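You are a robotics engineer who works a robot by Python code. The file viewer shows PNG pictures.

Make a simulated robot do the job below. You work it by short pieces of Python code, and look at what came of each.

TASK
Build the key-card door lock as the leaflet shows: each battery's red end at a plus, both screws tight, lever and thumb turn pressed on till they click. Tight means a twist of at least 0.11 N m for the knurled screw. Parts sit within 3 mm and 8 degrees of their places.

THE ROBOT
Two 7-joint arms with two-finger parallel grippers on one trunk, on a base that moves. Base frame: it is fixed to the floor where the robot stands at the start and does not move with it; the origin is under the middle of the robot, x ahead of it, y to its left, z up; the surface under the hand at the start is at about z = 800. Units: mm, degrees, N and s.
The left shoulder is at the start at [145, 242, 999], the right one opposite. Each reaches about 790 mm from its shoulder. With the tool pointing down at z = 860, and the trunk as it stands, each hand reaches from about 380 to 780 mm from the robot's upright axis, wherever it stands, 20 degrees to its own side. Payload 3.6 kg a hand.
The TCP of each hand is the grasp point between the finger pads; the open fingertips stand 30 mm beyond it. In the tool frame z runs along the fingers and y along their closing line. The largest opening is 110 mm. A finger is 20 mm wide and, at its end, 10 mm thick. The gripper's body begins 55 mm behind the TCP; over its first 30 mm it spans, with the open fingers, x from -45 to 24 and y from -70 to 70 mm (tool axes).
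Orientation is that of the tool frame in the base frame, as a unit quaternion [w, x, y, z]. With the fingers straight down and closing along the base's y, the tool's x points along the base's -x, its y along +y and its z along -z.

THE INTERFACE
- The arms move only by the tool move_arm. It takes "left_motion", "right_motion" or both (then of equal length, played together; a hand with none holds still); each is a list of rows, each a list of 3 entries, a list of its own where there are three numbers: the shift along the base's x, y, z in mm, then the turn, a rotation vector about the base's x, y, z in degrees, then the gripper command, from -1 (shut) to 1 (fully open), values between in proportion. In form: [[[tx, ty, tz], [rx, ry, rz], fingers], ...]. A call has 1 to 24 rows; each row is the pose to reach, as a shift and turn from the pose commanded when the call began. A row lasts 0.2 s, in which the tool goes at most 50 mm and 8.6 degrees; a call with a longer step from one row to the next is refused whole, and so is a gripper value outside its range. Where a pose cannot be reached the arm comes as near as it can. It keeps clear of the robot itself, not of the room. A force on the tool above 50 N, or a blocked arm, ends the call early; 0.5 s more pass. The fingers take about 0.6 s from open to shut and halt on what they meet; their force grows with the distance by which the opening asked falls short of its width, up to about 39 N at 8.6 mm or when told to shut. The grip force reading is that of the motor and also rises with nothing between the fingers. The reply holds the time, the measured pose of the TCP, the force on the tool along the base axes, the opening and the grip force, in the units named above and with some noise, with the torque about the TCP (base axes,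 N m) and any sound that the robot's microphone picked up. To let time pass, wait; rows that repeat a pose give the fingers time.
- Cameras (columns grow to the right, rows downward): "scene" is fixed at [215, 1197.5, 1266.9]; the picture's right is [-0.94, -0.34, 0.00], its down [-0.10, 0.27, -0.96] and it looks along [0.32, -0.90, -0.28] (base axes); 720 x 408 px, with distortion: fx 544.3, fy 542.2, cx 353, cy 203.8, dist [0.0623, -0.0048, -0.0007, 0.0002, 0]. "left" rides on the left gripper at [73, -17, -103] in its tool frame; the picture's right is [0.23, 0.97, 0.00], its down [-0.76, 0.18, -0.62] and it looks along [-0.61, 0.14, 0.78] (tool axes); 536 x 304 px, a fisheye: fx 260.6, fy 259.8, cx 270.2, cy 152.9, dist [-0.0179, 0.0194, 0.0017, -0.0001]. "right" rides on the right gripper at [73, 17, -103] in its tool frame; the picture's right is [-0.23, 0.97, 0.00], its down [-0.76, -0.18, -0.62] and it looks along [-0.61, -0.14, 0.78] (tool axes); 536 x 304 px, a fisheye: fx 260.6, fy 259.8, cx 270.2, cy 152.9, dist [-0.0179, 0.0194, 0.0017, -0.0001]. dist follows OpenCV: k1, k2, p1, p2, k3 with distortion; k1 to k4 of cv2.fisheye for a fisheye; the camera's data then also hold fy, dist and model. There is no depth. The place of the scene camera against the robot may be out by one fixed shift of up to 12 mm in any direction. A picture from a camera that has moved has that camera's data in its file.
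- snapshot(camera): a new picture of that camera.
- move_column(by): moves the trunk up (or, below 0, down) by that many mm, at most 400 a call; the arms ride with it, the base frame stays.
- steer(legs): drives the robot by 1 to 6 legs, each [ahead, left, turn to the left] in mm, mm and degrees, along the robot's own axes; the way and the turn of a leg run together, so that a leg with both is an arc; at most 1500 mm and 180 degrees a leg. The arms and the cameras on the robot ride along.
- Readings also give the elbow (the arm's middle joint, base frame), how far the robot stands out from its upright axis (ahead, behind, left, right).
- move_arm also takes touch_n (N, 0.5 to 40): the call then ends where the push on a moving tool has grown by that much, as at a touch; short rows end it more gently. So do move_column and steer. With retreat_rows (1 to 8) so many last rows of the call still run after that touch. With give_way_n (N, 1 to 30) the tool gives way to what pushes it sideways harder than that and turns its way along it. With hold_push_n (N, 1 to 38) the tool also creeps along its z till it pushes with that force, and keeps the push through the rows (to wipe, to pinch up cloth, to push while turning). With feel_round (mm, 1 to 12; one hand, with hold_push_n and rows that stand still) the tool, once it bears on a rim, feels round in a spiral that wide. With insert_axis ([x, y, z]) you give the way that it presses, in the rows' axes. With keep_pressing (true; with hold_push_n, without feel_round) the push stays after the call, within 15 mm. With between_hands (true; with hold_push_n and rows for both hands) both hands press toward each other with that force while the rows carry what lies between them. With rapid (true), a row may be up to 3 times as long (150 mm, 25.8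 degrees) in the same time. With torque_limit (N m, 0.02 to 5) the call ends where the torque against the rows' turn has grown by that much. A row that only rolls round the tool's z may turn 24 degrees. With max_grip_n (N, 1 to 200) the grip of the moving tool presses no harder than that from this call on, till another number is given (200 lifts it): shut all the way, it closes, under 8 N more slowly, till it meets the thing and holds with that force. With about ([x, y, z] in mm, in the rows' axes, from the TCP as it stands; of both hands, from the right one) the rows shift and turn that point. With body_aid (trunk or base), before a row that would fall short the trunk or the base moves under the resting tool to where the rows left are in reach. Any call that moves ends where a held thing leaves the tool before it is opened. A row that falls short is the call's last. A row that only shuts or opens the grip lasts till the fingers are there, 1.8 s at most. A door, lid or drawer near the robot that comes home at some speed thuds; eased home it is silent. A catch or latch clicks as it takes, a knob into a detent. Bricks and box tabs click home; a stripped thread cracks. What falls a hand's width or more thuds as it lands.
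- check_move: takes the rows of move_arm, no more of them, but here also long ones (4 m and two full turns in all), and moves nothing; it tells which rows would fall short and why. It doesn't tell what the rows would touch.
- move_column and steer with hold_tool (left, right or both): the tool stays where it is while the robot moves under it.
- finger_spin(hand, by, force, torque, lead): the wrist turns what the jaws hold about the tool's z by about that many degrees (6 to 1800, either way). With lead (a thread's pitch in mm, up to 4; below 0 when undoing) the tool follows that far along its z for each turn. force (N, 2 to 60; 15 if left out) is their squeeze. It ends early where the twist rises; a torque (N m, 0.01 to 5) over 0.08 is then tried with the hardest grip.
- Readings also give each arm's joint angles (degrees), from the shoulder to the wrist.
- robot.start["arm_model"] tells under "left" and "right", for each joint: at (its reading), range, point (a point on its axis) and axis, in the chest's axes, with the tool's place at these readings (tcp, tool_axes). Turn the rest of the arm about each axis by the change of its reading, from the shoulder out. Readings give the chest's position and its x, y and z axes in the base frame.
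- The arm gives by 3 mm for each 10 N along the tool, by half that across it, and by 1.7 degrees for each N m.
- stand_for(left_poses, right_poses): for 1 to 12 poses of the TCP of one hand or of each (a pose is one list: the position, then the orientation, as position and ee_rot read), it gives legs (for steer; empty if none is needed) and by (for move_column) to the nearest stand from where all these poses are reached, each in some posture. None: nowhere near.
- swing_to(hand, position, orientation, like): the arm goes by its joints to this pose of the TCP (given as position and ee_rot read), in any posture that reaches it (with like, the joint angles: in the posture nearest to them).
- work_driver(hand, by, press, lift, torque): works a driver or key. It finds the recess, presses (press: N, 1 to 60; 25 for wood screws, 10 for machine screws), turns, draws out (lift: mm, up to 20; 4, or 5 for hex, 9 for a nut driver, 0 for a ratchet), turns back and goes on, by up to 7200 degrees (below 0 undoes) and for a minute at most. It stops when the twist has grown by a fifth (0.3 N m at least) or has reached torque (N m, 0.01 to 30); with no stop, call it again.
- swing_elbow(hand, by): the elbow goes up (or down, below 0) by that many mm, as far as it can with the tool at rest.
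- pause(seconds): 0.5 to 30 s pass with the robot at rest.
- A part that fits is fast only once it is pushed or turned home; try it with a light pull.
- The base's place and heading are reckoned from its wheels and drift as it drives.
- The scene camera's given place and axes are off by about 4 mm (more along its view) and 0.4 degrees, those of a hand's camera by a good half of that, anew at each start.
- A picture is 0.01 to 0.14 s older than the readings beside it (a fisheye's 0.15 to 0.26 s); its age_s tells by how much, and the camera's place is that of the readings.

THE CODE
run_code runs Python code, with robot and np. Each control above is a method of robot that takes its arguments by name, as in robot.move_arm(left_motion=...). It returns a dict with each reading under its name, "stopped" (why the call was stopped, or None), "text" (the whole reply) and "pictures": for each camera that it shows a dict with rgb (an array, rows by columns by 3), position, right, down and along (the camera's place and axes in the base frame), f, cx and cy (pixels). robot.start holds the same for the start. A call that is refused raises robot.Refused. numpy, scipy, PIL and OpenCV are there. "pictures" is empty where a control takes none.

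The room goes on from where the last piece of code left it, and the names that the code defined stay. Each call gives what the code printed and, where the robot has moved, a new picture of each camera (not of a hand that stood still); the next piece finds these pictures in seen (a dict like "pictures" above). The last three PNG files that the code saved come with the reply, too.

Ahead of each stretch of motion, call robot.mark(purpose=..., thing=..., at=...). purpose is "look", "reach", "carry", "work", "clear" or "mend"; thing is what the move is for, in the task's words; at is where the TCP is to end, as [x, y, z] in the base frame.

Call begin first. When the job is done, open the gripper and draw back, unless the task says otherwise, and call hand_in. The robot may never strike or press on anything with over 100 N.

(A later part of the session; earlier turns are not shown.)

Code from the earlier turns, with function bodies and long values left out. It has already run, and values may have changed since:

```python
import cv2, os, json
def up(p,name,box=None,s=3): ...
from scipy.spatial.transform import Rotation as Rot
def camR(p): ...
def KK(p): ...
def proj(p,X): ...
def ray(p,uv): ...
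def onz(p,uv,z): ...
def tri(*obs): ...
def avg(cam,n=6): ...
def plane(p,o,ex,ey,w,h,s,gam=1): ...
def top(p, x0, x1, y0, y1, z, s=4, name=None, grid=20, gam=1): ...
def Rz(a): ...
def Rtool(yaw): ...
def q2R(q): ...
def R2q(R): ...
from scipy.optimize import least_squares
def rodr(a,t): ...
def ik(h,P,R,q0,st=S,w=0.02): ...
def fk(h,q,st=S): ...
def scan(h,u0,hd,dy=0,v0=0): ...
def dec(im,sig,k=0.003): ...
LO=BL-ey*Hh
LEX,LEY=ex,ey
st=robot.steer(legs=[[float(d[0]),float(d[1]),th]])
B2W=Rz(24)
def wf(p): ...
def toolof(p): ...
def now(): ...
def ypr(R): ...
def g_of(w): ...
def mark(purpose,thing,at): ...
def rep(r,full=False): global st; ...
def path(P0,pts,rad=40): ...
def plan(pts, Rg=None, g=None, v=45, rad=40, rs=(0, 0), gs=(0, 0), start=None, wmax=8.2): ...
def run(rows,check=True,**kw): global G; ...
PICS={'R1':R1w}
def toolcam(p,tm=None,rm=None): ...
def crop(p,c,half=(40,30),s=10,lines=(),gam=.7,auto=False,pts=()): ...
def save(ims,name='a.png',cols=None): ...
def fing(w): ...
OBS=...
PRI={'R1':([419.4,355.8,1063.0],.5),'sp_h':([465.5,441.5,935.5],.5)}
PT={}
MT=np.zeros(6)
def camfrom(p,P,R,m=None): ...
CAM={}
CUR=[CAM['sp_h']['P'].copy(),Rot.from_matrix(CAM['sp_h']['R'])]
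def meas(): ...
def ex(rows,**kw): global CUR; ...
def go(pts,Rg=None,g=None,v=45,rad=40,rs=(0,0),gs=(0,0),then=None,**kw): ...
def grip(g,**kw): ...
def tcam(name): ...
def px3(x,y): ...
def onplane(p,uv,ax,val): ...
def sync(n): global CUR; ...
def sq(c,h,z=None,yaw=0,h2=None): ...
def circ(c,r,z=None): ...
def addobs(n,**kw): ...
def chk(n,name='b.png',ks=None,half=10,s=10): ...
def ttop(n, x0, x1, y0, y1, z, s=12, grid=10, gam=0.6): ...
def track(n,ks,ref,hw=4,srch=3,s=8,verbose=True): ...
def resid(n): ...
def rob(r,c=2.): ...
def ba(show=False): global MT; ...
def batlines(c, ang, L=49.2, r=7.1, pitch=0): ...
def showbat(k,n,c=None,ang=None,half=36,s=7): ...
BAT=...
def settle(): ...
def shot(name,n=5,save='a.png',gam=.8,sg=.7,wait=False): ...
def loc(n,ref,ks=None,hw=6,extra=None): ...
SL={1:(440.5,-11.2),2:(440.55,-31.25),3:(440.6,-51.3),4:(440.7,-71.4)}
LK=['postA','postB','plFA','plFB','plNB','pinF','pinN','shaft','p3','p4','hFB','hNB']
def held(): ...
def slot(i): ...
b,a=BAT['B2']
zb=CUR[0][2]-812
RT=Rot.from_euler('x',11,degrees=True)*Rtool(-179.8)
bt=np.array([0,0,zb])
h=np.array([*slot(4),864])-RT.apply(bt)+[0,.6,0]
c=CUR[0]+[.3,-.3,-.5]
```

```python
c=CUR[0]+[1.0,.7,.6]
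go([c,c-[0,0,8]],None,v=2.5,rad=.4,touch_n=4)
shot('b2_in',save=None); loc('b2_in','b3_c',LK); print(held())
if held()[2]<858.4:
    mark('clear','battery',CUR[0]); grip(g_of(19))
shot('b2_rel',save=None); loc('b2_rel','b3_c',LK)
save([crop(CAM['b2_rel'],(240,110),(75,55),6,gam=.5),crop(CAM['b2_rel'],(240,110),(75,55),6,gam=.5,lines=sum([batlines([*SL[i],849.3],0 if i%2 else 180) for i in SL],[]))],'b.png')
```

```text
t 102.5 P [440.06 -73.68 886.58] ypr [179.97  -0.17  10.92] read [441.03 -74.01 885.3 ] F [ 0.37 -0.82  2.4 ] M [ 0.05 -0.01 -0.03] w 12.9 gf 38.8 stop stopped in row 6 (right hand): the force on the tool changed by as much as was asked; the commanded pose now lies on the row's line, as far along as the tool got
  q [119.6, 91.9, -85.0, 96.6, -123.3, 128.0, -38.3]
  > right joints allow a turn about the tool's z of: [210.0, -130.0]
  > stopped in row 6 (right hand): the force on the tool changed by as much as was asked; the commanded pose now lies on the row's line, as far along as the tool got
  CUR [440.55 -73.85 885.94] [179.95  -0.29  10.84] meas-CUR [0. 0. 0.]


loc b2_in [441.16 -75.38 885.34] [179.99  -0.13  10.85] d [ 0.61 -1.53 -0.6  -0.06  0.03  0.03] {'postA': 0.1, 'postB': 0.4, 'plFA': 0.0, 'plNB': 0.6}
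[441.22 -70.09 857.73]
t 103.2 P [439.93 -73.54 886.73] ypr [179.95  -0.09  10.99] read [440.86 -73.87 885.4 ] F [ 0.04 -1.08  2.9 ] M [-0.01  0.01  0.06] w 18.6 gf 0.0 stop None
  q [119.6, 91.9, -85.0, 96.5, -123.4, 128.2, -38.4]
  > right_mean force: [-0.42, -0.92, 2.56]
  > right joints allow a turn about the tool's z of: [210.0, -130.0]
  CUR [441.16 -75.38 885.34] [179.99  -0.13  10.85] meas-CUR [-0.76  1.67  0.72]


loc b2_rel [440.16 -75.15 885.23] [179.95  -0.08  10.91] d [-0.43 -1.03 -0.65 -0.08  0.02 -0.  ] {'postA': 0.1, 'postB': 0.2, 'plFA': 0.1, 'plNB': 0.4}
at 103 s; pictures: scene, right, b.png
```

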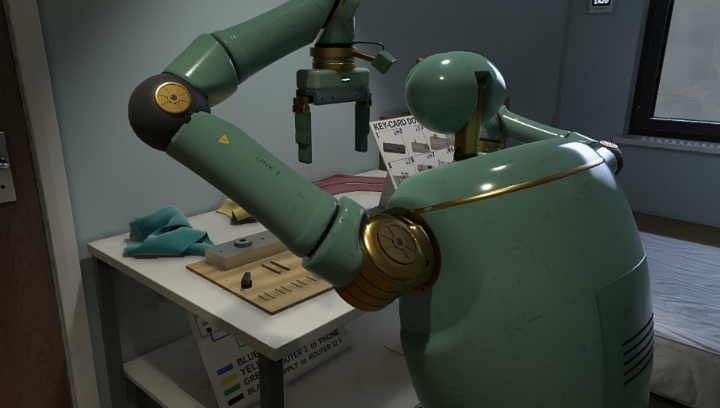

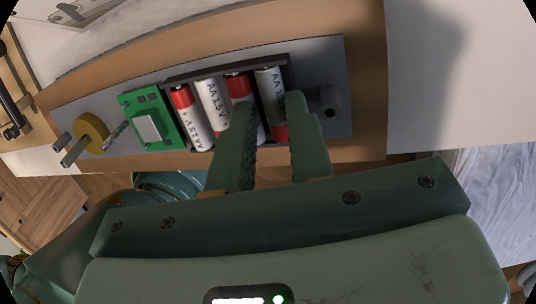

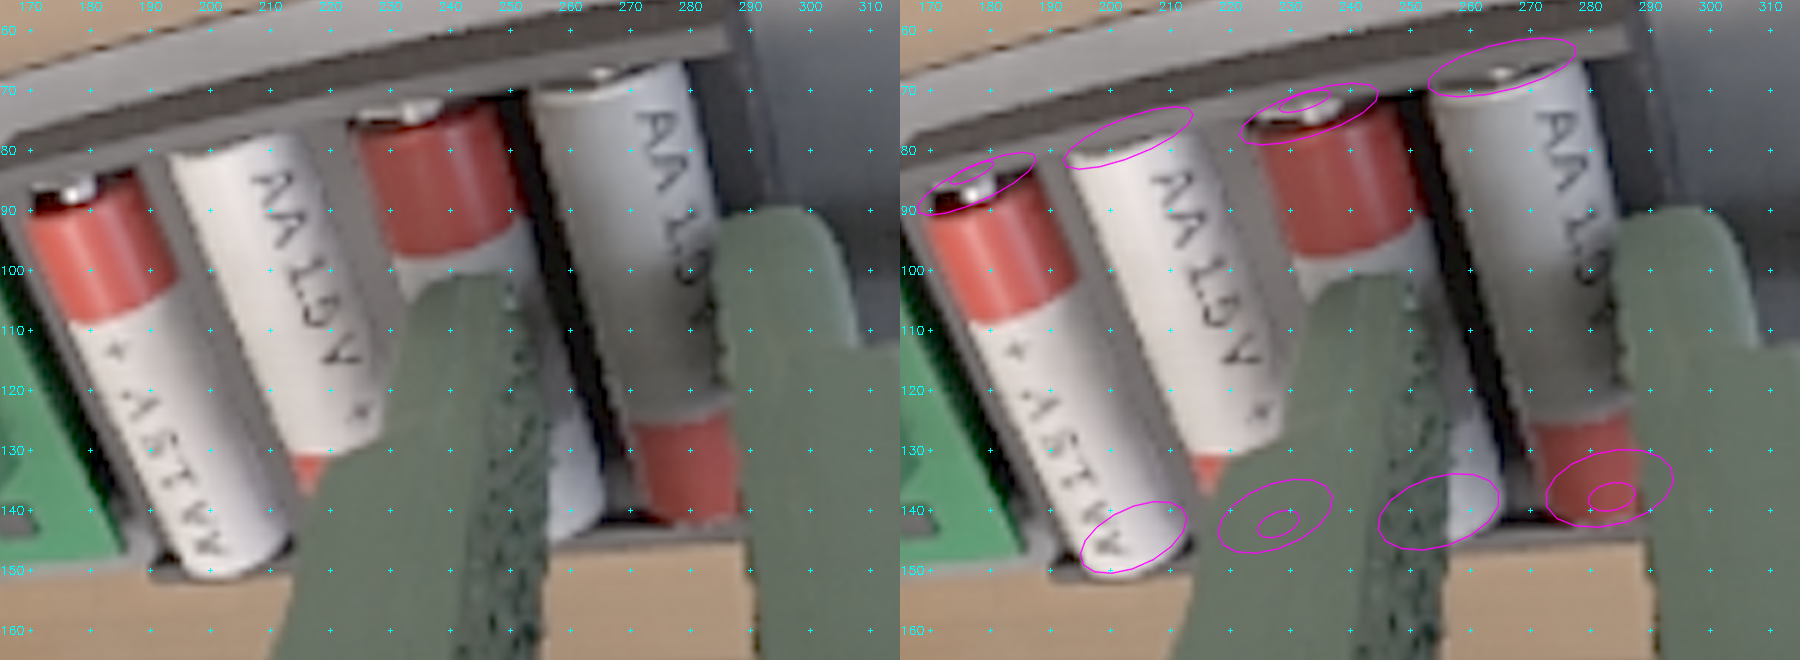

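```python
c=CUR[0].copy()
mark('reach','cover',[667.2,481,842])
go([[c[0],c[1],950],[520,230,950],[667.2,481,935],[667.2,481,888]],-90.6,g_of(100),rad=[25,120,35],rs=(30,40),gs=(80,40))
shot('cv_h',wait=True); top(CAM['cv_h'],610,725,380,560,835.8,8,'b.png',grid=10);
```

```text
t 107.1 P [666.39 483.17 885.86] ypr [-90.47   0.16   0.39] read [668.37 482.9  885.6 ] F [0.09 1.03 0.4 ] M [-0.01 -0.01 -0.01] w 98.4 gf 0.0 stop None
  q [119.9, -15.6, -92.5, 23.9, -121.3, 118.1, -89.4]
  > right joints allow a turn about the tool's z of: [270.0, -80.0]
  CUR [667.2 481.  888. ] [-90.6   0.   -0. ] meas-CUR [ 0.18  2.04 -2.27]
t 107.6 P [668.   481.54 887.94] ypr [-90.59   0.05   0.29] read [667.72 482.39 886.8 ] F [ 0.03  0.67 -0.4 ] M [ 0.02  0.02 -0.03] w 98.4 gf 0.1 stop None
  q [120.0, -15.2, -92.4, 24.6, -121.3, 117.9, -89.1]
  > right_mean force: [0.02, 0.48, 0.11]
at 108 s; pictures: scene, right, a.png, b.png
```

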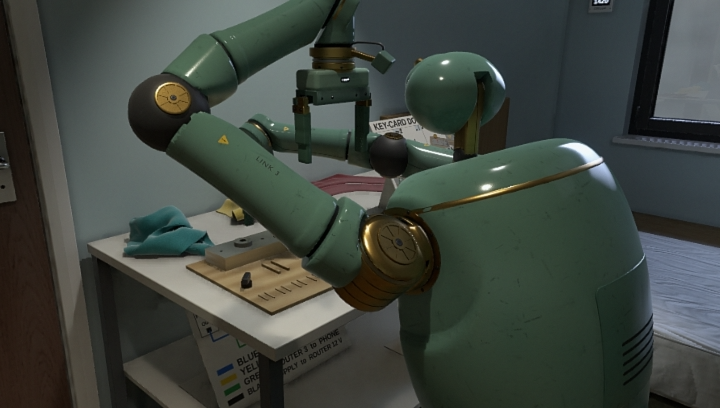

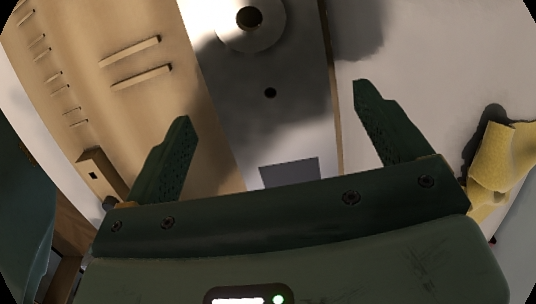

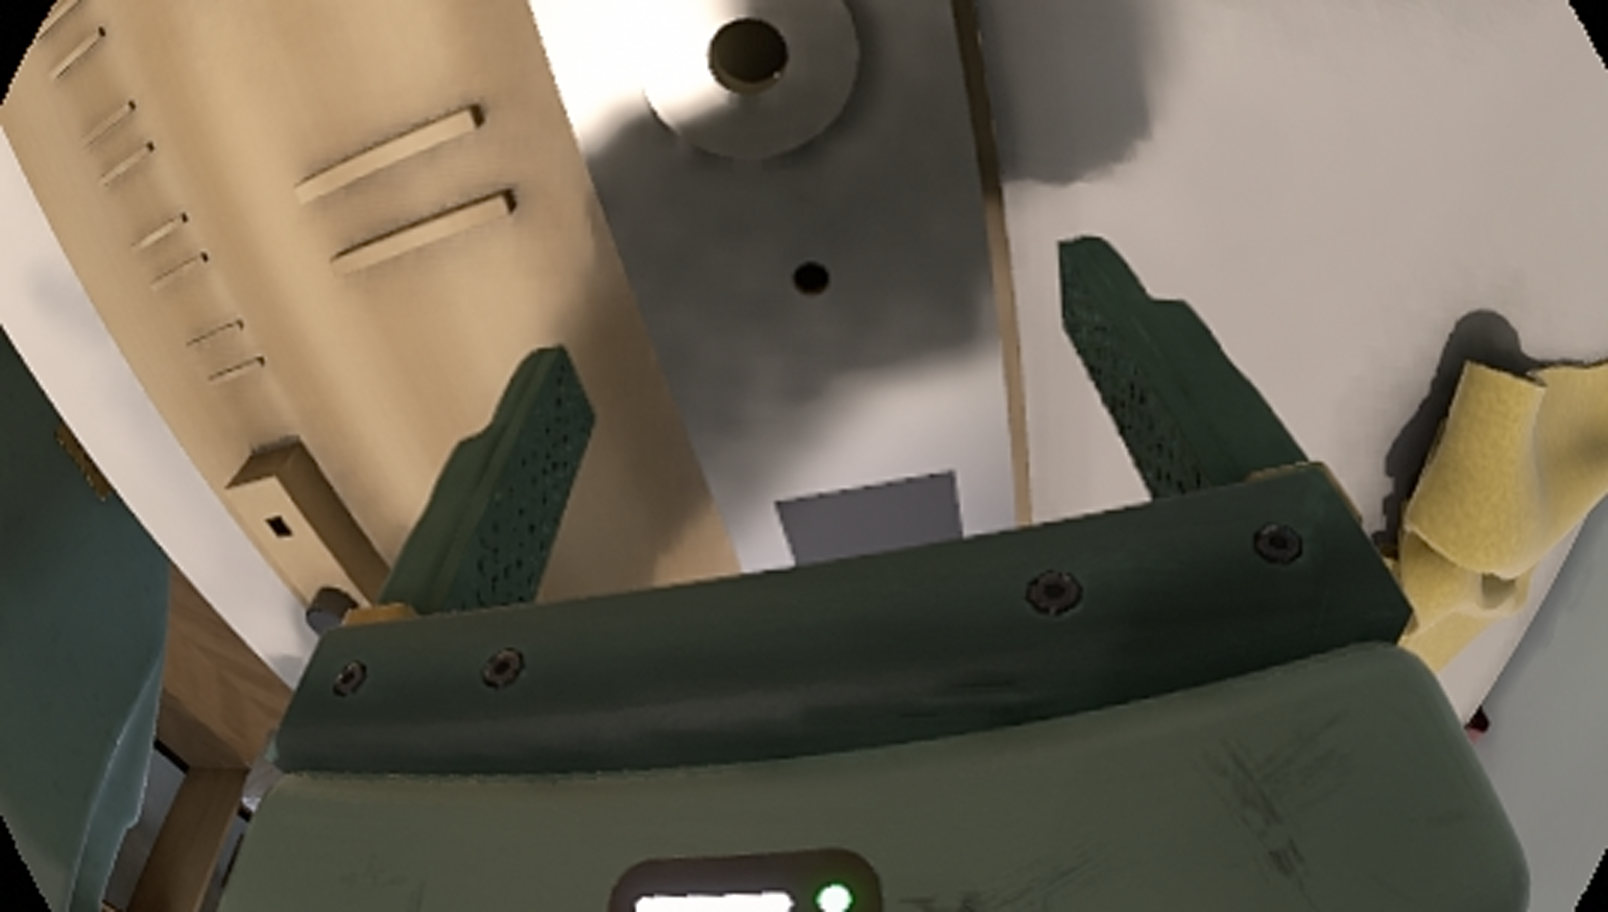

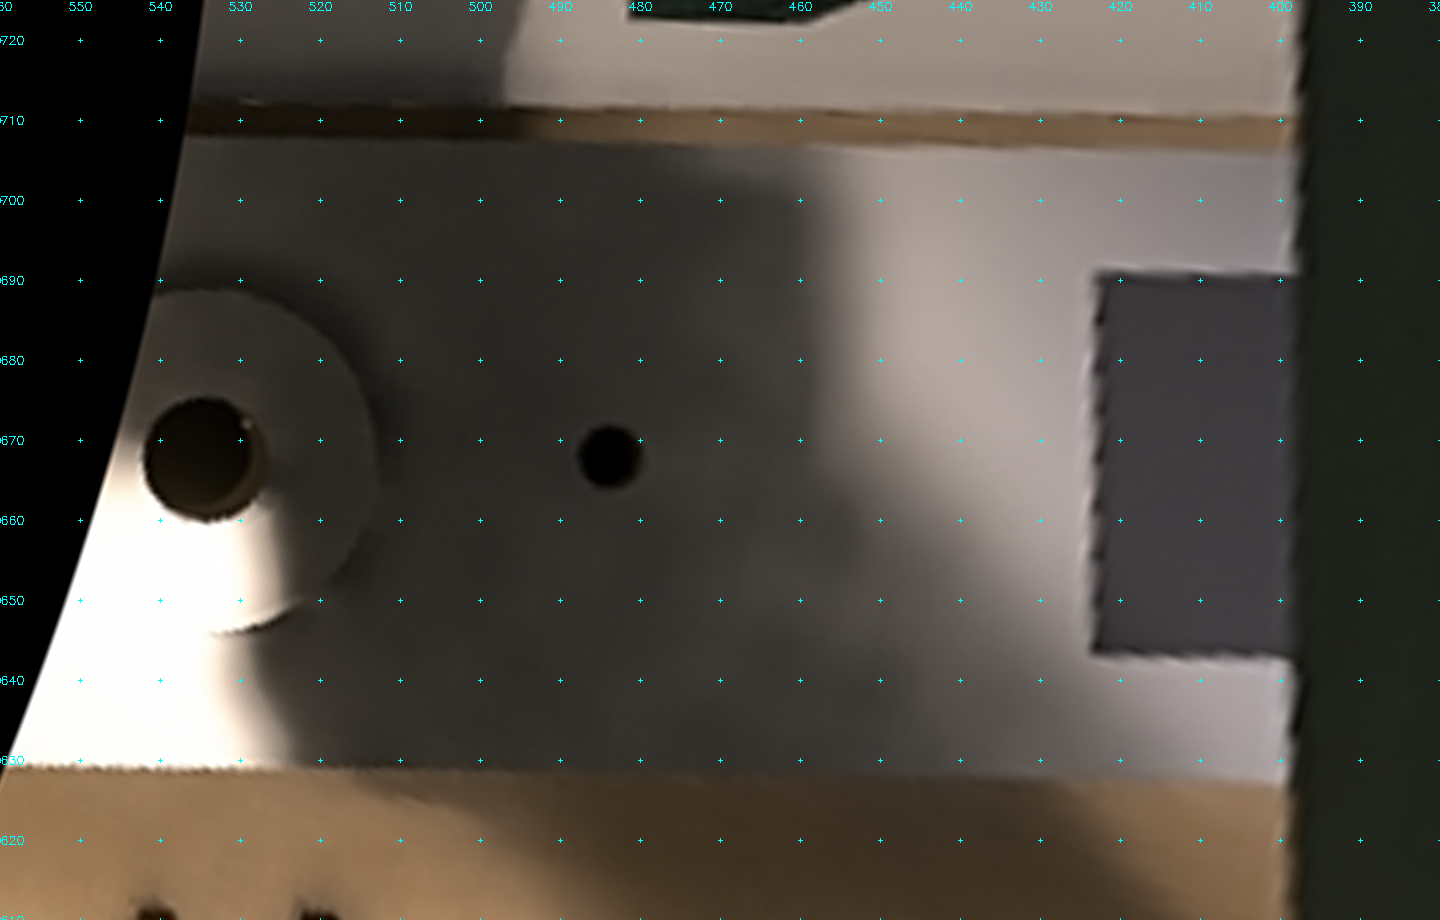

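```python
addobs('cv_h',cvT=(811,278),cvS=(748,57),rd2=(776,502),rd3=(954,470),rackh=(279,526))
go([[667.8,481.5,870],[667.8,481.5,843]],-90.7,g_of(94),v=12,rad=6,then=-1)
shot('cv_g',wait=True); 
save([top(tcam('cv_g'),-40,75,-50,50,7.5,8,grid=10)],'b.png')
```

```text
t 110.2 P [667.22 483.34 843.64] ypr [-90.61   0.11   0.23] read [667.74 482.84 842.7 ] F [ 1.08  2.23 -0.5 ] M [-0.24 -0.07 -0.03] w 78.4 gf 39.1 stop None
  q [115.3, -13.0, -92.1, 29.9, -121.6, 112.5, -83.3]
  > right joints allow a turn about the tool's z of: [260.0, -90.0]
  CUR [667.8 481.5 843. ] [-90.7   0.   -0. ] meas-CUR [-0.32  1.59  0.17]
t 110.7 P [667.28 482.92 843.65] ypr [-90.62   0.11   0.22] read [667.81 482.43 842.7 ] F [ 0.08 -0.18  0.  ] M [-0.04 -0.02  0.  ] w 78.4 gf 38.7 stop None
  q [115.3, -12.9, -92.1, 30.0, -121.6, 112.5, -83.2]
  > right_mean force: [0.08, 0.38, 0.1]
at 111 s; pictures: scene, right, a.png, b.png
```

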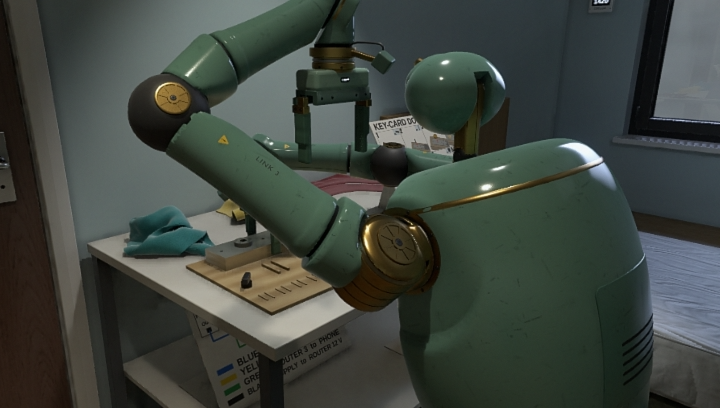

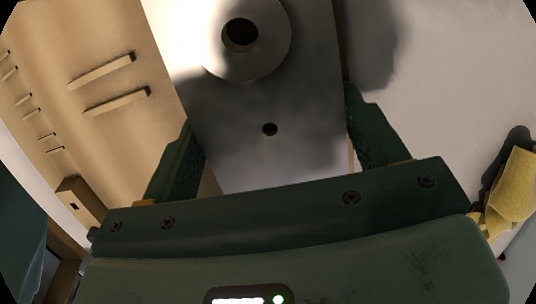

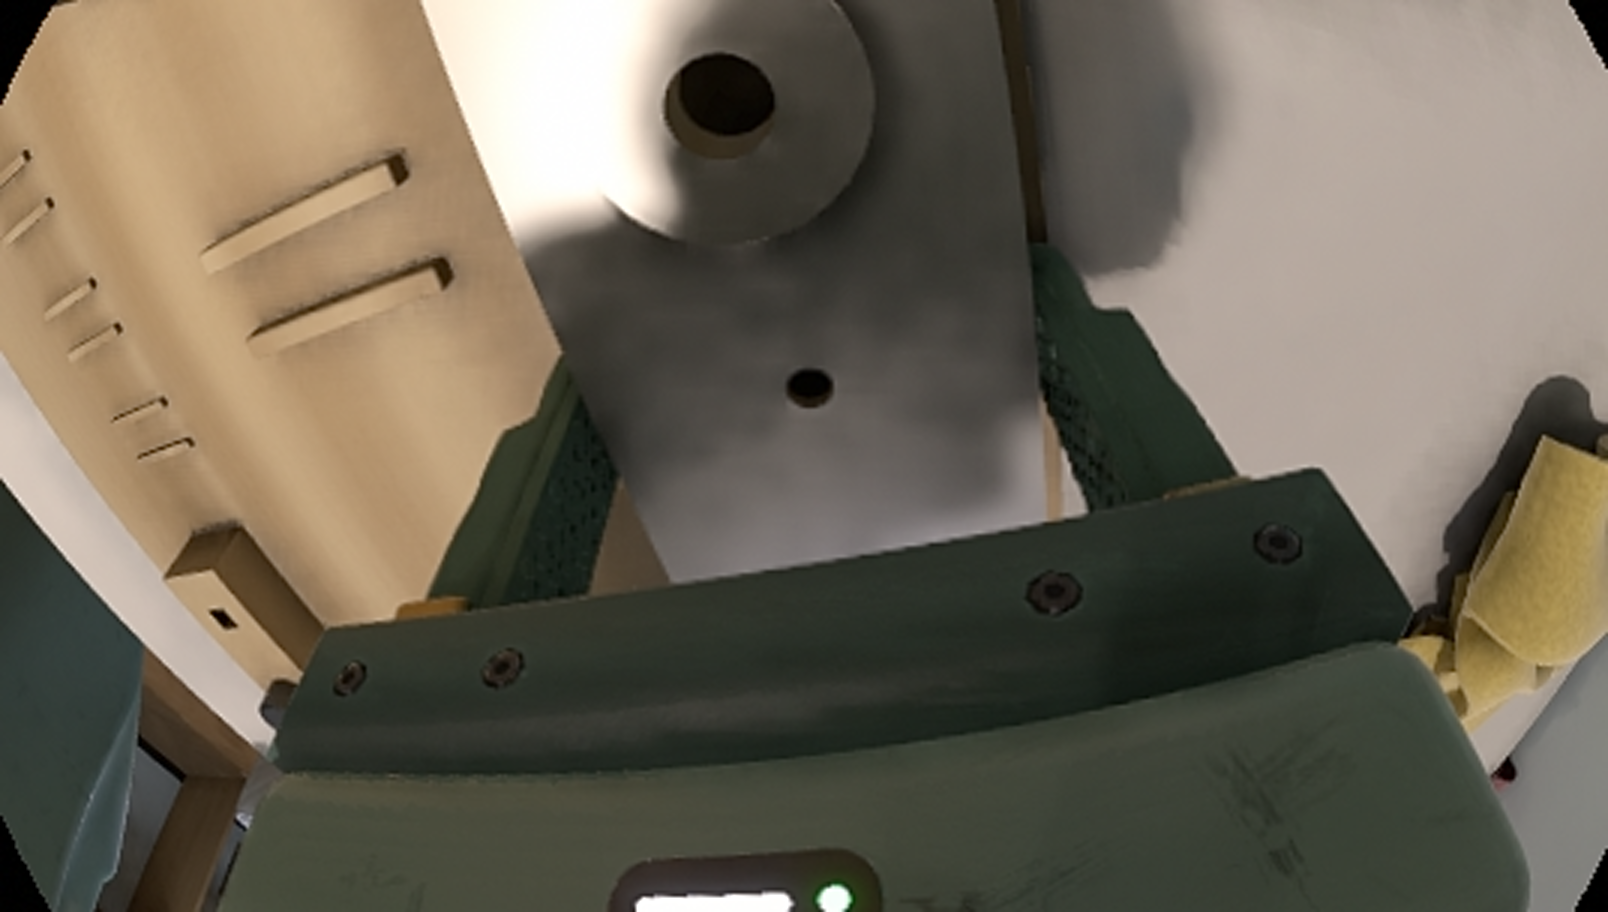

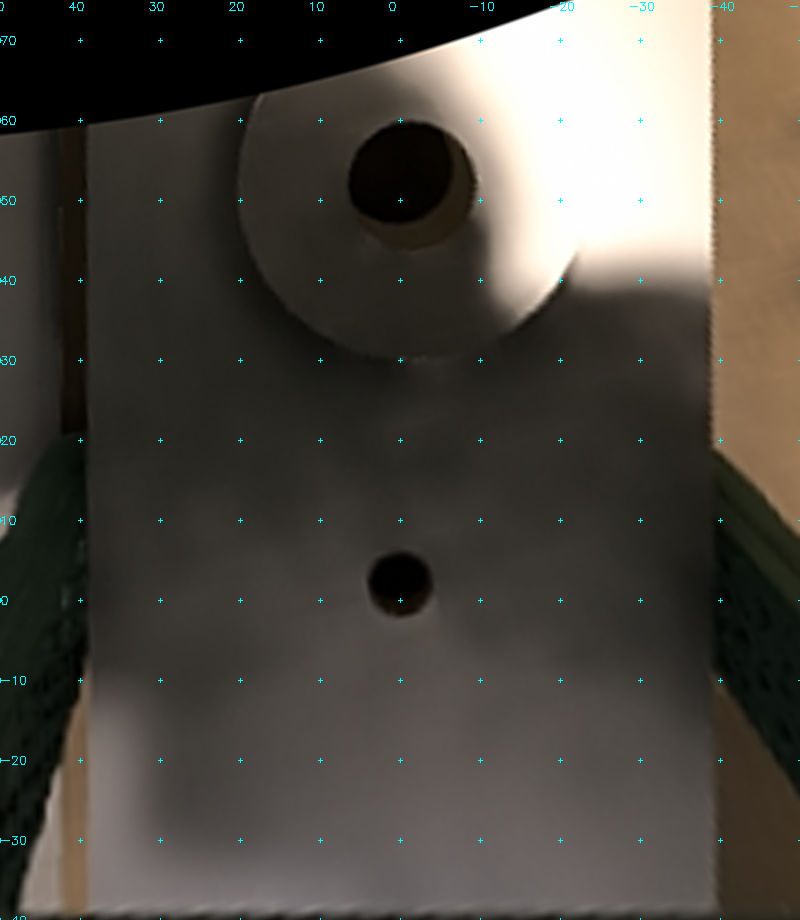

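```python
c=CUR[0].copy()
mark('carry','cover',[440.1,62.8,876])
go([[c[0]-6,c[1],935],[470,425,968],[440.1,62.8,968],[440.1,62.8,950]],-89.7,v=42,rad=[50,90,15],rs=(60,60))
go([[440.1,62.8,938]],-89.7,v=5)
shot('cv_c',wait=True)
save([top(tcam('cv_c'),-40,75,-50,50,7.5,8,grid=10),top(CAM['cv_c'],370,510,-20,135,837.7,6,grid=10)],'b.png')
```

```text
t 114.5 P [442.35  66.44 951.69] ypr [-89.26   0.5    0.28] read [442.86  65.71 950.7 ] F [-0.51  0.65 -2.4 ] M [ 0.04  0.01 -0.01] w 78.4 gf 38.6 stop None
  q [135.7, 78.2, -89.6, 116.7, -128.1, 141.5, -104.2]
  > right joints allow a turn about the tool's z of: [290.0, -70.0]
  CUR [440.1  62.8 950. ] [-89.7   0.   -0. ] meas-CUR [2.51 3.27 1.19]
t 115.5 P [441.56  64.89 937.64] ypr [-89.38   0.08  -0.02] read [442.47  63.89 937.8 ] F [-0.51 -0.34 -2.  ] M [ 0.04 -0.02  0.  ] w 78.4 gf 39.1 stop None
  q [133.6, 79.5, -89.5, 118.1, -127.6, 138.3, -102.2]
  > right joints allow a turn about the tool's z of: [290.0, -70.0]
  CUR [440.1  62.8 938. ] [-89.7   0.   -0. ] meas-CUR [ 1.91  1.59 -0.28]
t 116.0 P [441.48  64.72 937.61] ypr [-89.4    0.11   0.02] read [442.37  63.63 937.8 ] F [ 0.36 -0.06 -2.3 ] M [ 0.04 -0.02  0.02] w 78.4 gf 38.5 stop None
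  q [133.6, 79.5, -89.5, 118.1, -127.6, 138.3, -102.3]
  > right_mean force: [0.27, 0.18, -2.53]
at 116 s; pictures: scene, right, a.png, b.png
```

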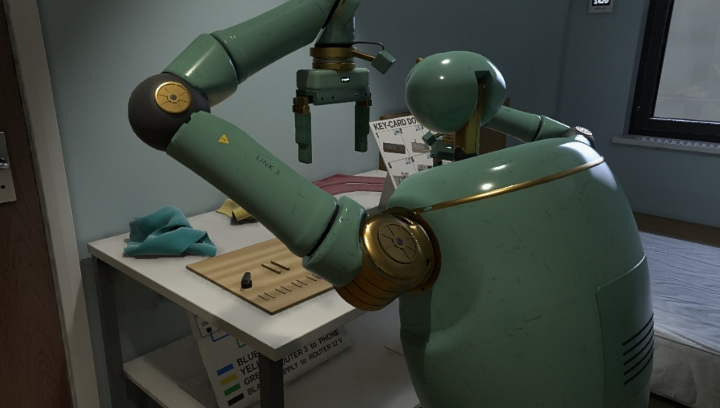

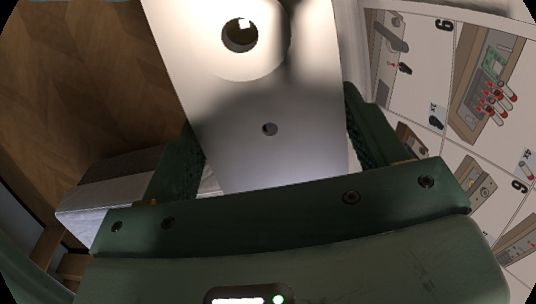

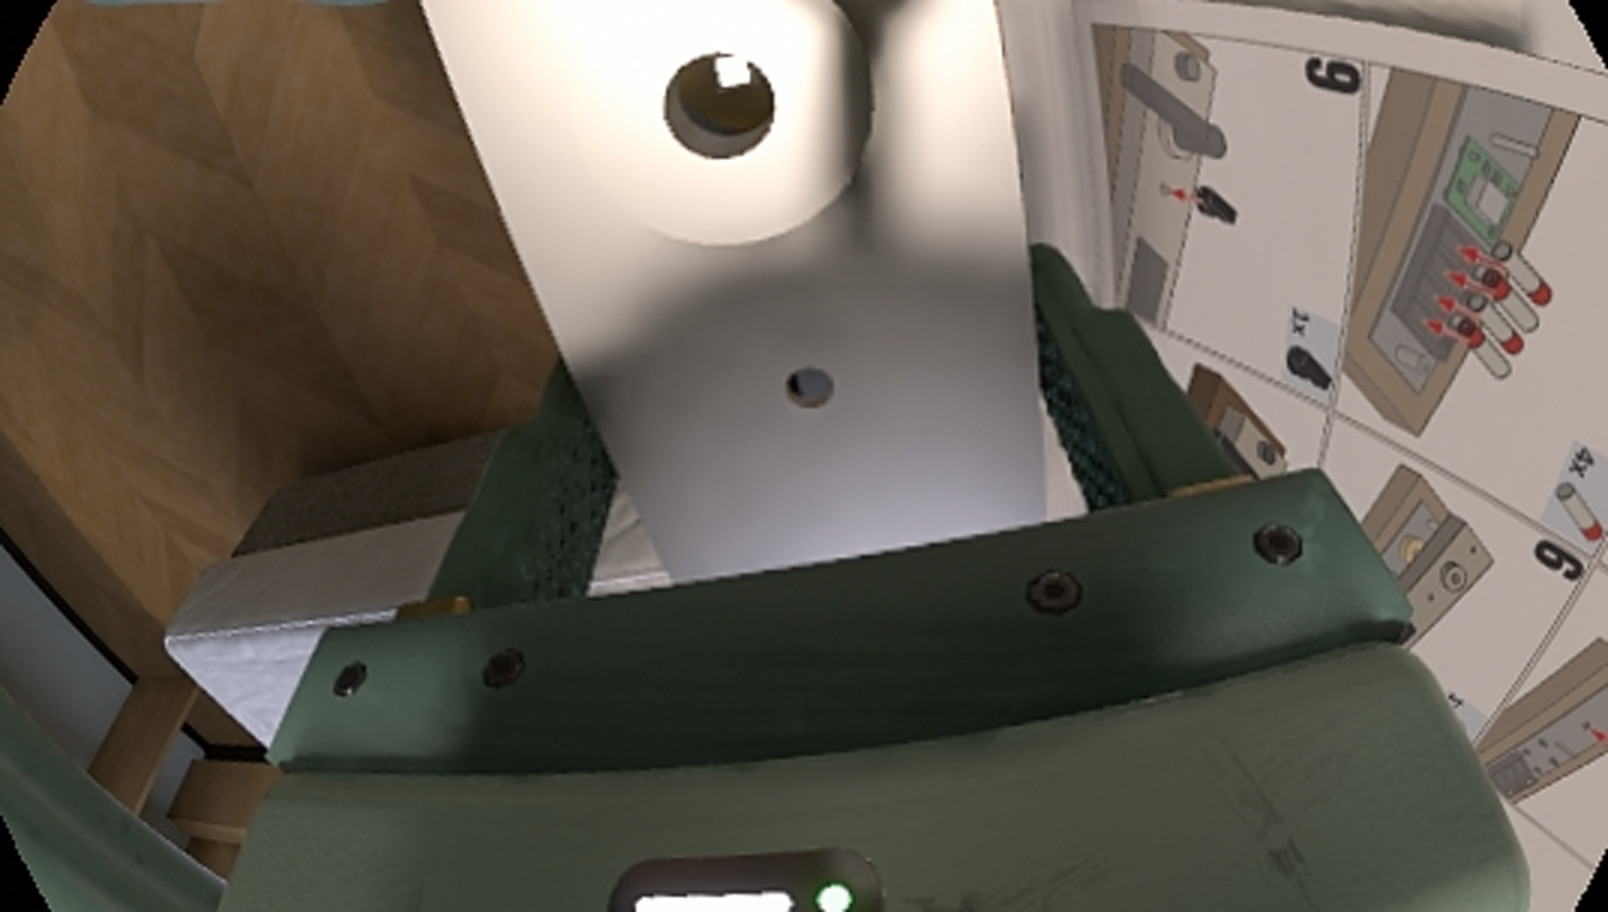

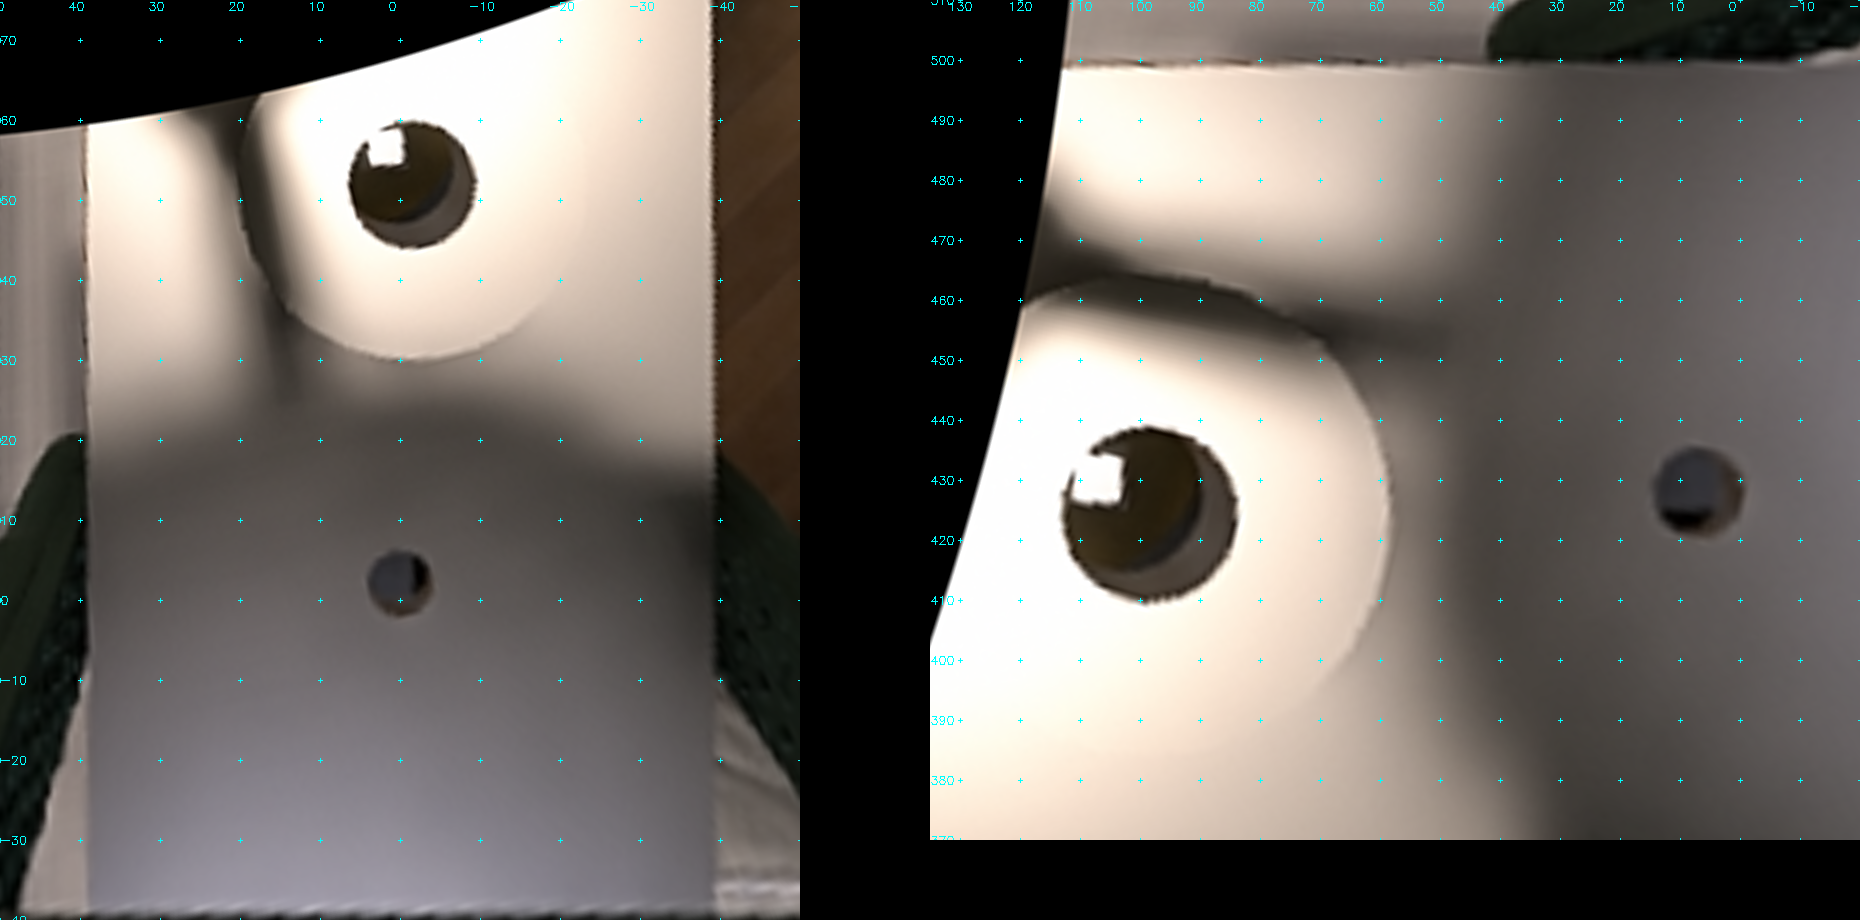

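```python
def edgefit(p,A,B,hw=2.5,n=40):
    A=np.array(A,float);B=np.array(B,float); d=(B-A)/np.linalg.norm(B-A); nn=np.cross([0,0,1],d); t=np.arange(-hw,hw,.05); out=[]
    for a in np.linspace(0,1,n):
        X=A+(B-A)*a+t[:,None]*nn; m=proj(p,X).astype(np.float32)
        v=cv2.remap(p['rgbf'],m[None,:,0],m[None,:,1],cv2.INTER_CUBIC)[0]
        from scipy.ndimage import gaussian_filter1d
        g=np.linalg.norm(gaussian_filter1d(v,8,axis=0,order=1),axis=1); out.append((a*np.linalg.norm(B-A),t[g.argmax()],g.max()))
    o=np.array(out); s=least_squares(lambda x:x[0]+x[1]*o[:,0]-o[:,1],[0,0],loss='soft_l1',f_scale=.1); return s.x[0],np.degrees(s.x[1]),np.std(s.fun)
for n in ('cv_g','cv_c'):
    print(n,edgefit(tcam(n),(-30,39,7.5),(55,39,7.5),1.5),edgefit(tcam(n),(-30,-39,7.5),(70,-39,7.5),1.5))
# leaflet features
pl0=B2W.apply(LO)+[-1,-1,0]; pex=B2W.apply(LEX); pey=B2W.apply(LEY)
def lf(n,s=3): return cv2.cvtColor(plane(CAM[n],pl0+pey*110,pex,pey,160,195,s),cv2.COLOR_RGB2GRAY)
OBS['pcb_in']=dict(shaft=(250.4,63.0),pinN=(227.9,92.8)); OBS['pcb_p2']=dict(shaft=(248.2,56.4),pinN=(227.2,86.0))
ref=lf('cv_c'); cs_=cv2.goodFeaturesToTrack(ref[20:-40,30:330],14,.05,35).reshape(-1,2)+[30,20]
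LF={}
for i,(x,y) in enumerate(cs_.astype(int)): LF['L%d'%i]=(x,y,ref[y-18:y+19,x-18:x+19].copy())
def lftrack(n):
    im=lf(n); o={}
    for k,(x,y,T) in LF.items():
        if x<36 or y<36 or y>im.shape[0]-37: continue
        m=cv2.matchTemplate(im[y-36:y+37,x-36:x+37],T,cv2.TM_CCOEFF_NORMED); _,sc,_,(j,i)=cv2.minMaxLoc(m)
        if sc>.85 and 0<i<36 and 0<j<36:
            dj=(m[i,j-1]-m[i,j+1])/(2*(m[i,j-1]-2*m[i,j]+m[i,j+1])); di=(m[i-1,j]-m[i+1,j])/(2*(m[i-1,j]-2*m[i,j]+m[i+1,j]))
            o[k]=tuple(proj(CAM[n],pl0+pey*110+pex*(x+j+dj-18)/3+pey*(y+i+di-18)/3))
    OBS.setdefault(n,{}).update(o); return len(o)
print([lftrack(n) for n in ('cv_c','sp_in','sp_in2','pcb_in','pcb_p2','hole_h')])
ba(); resid('cv_c'); resid('pcb_in'); resid('sp_in2'); print(PT['shaft'],PT['hole'],PT['postA'],PT['postB'],MT)
print('spindle',onz(CAM['cv_c'],px3(732,70),892), tri((CAM['b3_c'],px3(281,523)),(CAM['cv_c'],px3(732,70))))
```

```text
cv_g (np.float64(0.08492488280020097), np.float64(0.07514051719134601), np.float64(0.2300925218243431)) (np.float64(-0.2908724671437523), np.float64(0.26925432539562394), np.float64(0.2538479071607225))
cv_c (np.float64(0.2025548453685183), np.float64(-0.07158350499162215), np.float64(0.20054847647324175)) (np.float64(-0.4202529786831273), np.float64(0.3062839871402188), np.float64(0.15183207540843296))
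[13, 11, 9, 4, 4, 10]
cv_c [441.89  64.61 938.21] [-89.38   0.09   0.03] [('L0', [-0.0, 0.0]), ('L1', [0.1, 0.0]), ('L2', [0.1, 0.0]), ('L4', [-0.1, 0.0]), ('L5', [0.1, 0.0]), ('L6', [-0.0, -0.1]), ('L7', [0.1, 0.0]), ('L8', [0.1, -0.0]), ('L9', [0.0, -0.0]), ('L10', [-0.0, 0.1]), ('L11', [0.0, 0.0]), ('L12', [-0.0, -0.2]), ('L13', [-0.1, -0.1])]
pcb_in [439.97  25.47 880.3 ] [-89.79  -0.24  -0.03] [('shaft', [-0.1, 0.2]), ('pinN', [-0.2, -0.1]), ('L6', [-0.1, 0.2]), ('L9', [-0.1, 0.2]), ('L12', [1.4, -3.5]), ('L13', [-0.2, 0.2])]
sp_in2 [439.44 116.41 895.27] [-89.84  -0.48   0.29] [('postA', [-0.1, 0.0]), ('plNA', [0.0, 0.1]), ('L0', [0.1, 0.0]), ('L2', [0.1, 0.0]), ('L4', [0.0, 0.1]), ('L5', [0.1, 0.1]), ('L7', [0.1, 0.1]), ('L10', [0.0, -0.0]), ('L11', [0.1, 0.1]), ('L12', [-0.8, -4.5]), ('L13', [0.2, 0.1])]
[440.    64.43 875.26] [439.9  116.57 839.91] [439.77 172.7  864.22] [ 440.42 -103.93  864.21] [-0.54 -0.39 -0.29 -0.13 -0.01 -0.04]
spindle [437.86 115.82 892.  ] (array([437.59, 115.61, 890.85]), [array([-0.1, -0.1]), array([-0.2,  0.1])])
at 116 s; pictures: none, as the robot has not moved
```

```python
for n in OBS: OBS[n].pop('L12',None)
PT.pop('L12'); LF.pop('L12')
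def pnp(n):
    o={k:v for k,v in OBS.pop(n).items() if k in PT}; X=np.array([PT[k] for k in o]); uv=np.array(list(o.values()))
    P0=np.array(PRI[n][0]); Rm=PICS[n]['tool'][1].as_matrix()
    cf=lambda e:camfrom(PICS[n],P0+e[:3],cv2.Rodrigues(np.radians(e[3:]))[0]@Rm)
    s=least_squares(lambda e:np.r_[e[:3]/1.0,e[3:]/.07,rob((proj(cf(e),X)-uv)/.25,1.5).ravel()],np.zeros(6)); CAM[n]=cf(s.x)
    print('pnp',n,CAM[n]['P'],ypr(Rot.from_matrix(CAM[n]['R'])),'d',s.x,np.linalg.norm(proj(CAM[n],X)-uv,axis=1).round(1)); sync(n)
sync('cv_c')
go([[440.2,62.9,925],[440.2,62.9,891]],-89.68,v=5,rad=5,rs=(0,30),touch_n=5)
shot('cv_p',wait=True); lftrack('cv_p'); pnp('cv_p')
save([top(tcam('cv_p'),-10,70,-20,20,7.5,12,grid=10)],'b.png')
```

```text
t 118.7 P [437.99  63.29 890.41] ypr [-89.86   0.19   0.2 ] read [441.31  62.06 890.5 ] F [-0.91 -0.41 -2.8 ] M [ 0.05 -0.03  0.03] w 78.4 gf 39.1 stop None
  q [126.3, 82.7, -90.2, 121.7, -125.2, 127.3, -95.3]
  > right joints allow a turn about the tool's z of: [270.0, -80.0]
  CUR [440.2  62.9 891. ] [-89.68   0.    -0.  ] meas-CUR [-0.55 -0.22 -0.55]
t 119.2 P [438.04  63.33 890.41] ypr [-89.86   0.21   0.2 ] read [441.31  62.06 890.6 ] F [ 0.31  0.03 -2.  ] M [ 0.04 -0.02  0.01] w 78.4 gf 39.1 stop None
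  q [126.3, 82.6, -90.2, 121.6, -125.2, 127.4, -95.4]
  > right_mean force: [0.19, -0.09, -2.53]
pnp cv_p [439.07  62.17 890.28] [-89.84   0.2    0.19] d [-0.74 -0.58 -0.35 -0.   -0.01  0.01] [0.2 0.1 0.2 0.2 1.1 0.2]
at 119 s; pictures: scene, right, a.png, b.png
```

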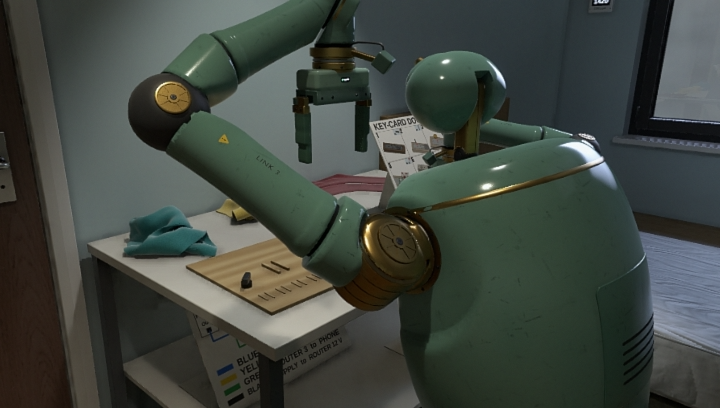

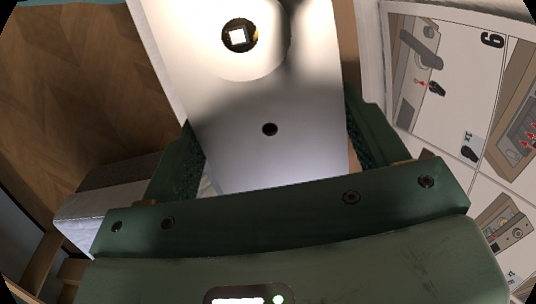

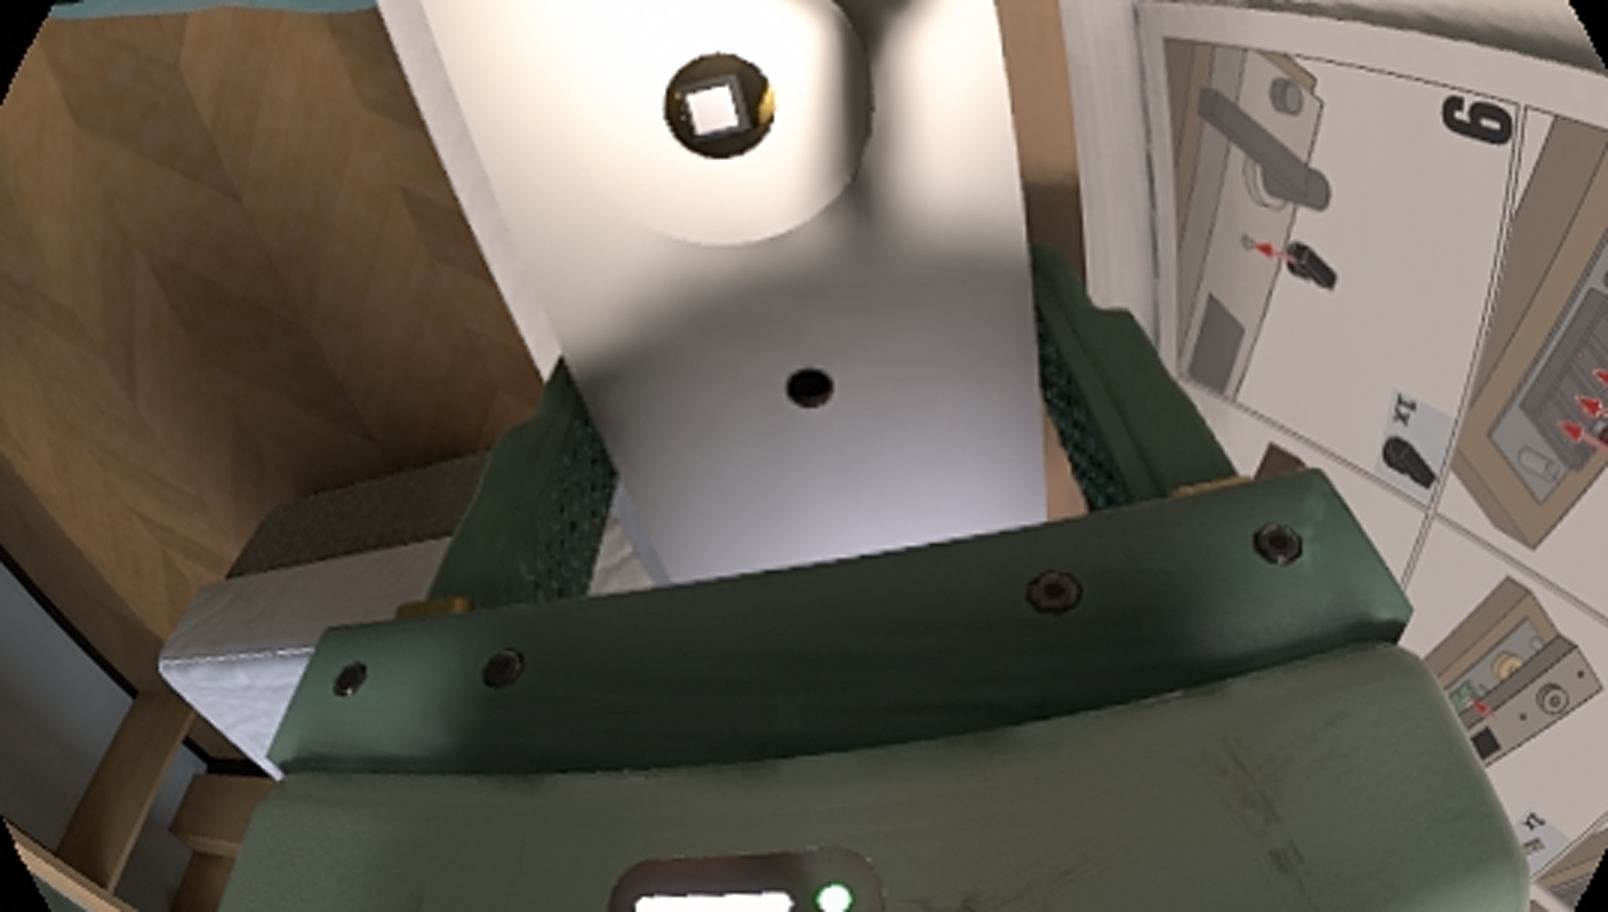

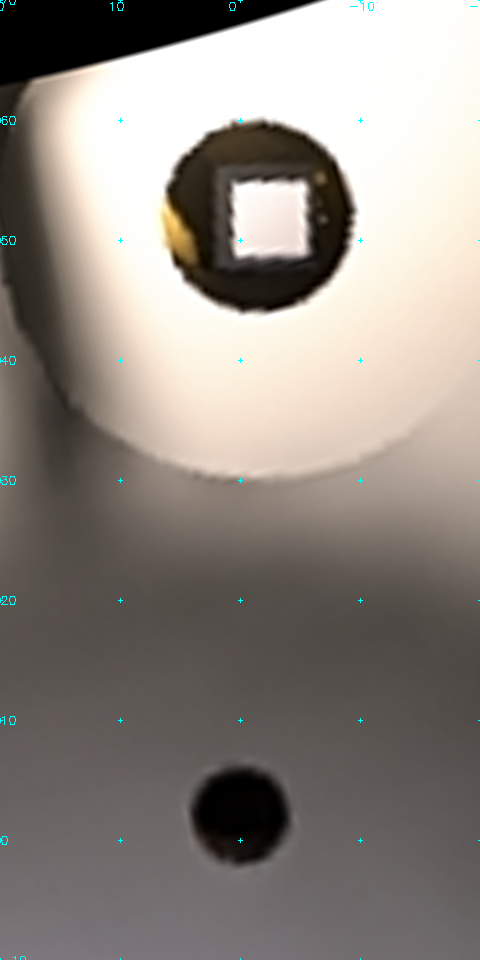

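```python
go([[439.9,62.5,888],[439.9,62.5,871]],-89.72,v=3,rad=1,rs=(0,15),touch_n=7)
shot('cv_in',wait=True); lftrack('cv_in'); pnp('cv_in')
save([top(tcam('cv_in'),-15,70,-20,20,7.5,12,grid=10),top(CAM['cv_in'],460,520,-20,125,837.7,8,grid=10)],'b.png')
```

```text
t 121.4 P [439.9   62.6  878.24] ypr [-90.01  -0.55   0.08] read [440.51  64.11 876.5 ] F [-0.85 -0.05 -2.1 ] M [ 0.05  0.02 -0.03] w 78.4 gf 39.0 stop stopped in row 9 (right hand): the force on the tool changed by as much as was asked; the commanded pose now lies on the row's line, as far along as the tool got
  q [124.2, 83.3, -90.4, 122.7, -124.8, 123.6, -92.9]
  > right joints allow a turn about the tool's z of: [270.0, -80.0]
  > stopped in row 9 (right hand): the force on the tool changed by as much as was asked; the commanded pose now lies on the row's line, as far along as the tool got
  CUR [440.2   63.36 877.37] [-89.97  -0.54   0.14] meas-CUR [0. 0. 0.]
t 121.9 P [439.81  62.53 879.02] ypr [-89.91  -0.12  -0.2 ] read [440.32  64.03 876.9 ] F [ 0.24 -0.55 -3.9 ] M [ 0.06 -0.01  0.03] w 78.4 gf 39.0 stop None
  q [124.3, 83.1, -90.4, 122.6, -125.1, 124.4, -93.3]
  > right_mean force: [0.61, -0.22, -2.27]
pnp cv_in [439.81  63.18 878.22] [-89.92  -0.13  -0.18] d [-0.29 -0.12  0.41  0.02 -0.02 -0.01] [0.1 0.2 0.2 0.1 0.1 0.3]
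at 122 s; pictures: scene, right, a.png
```

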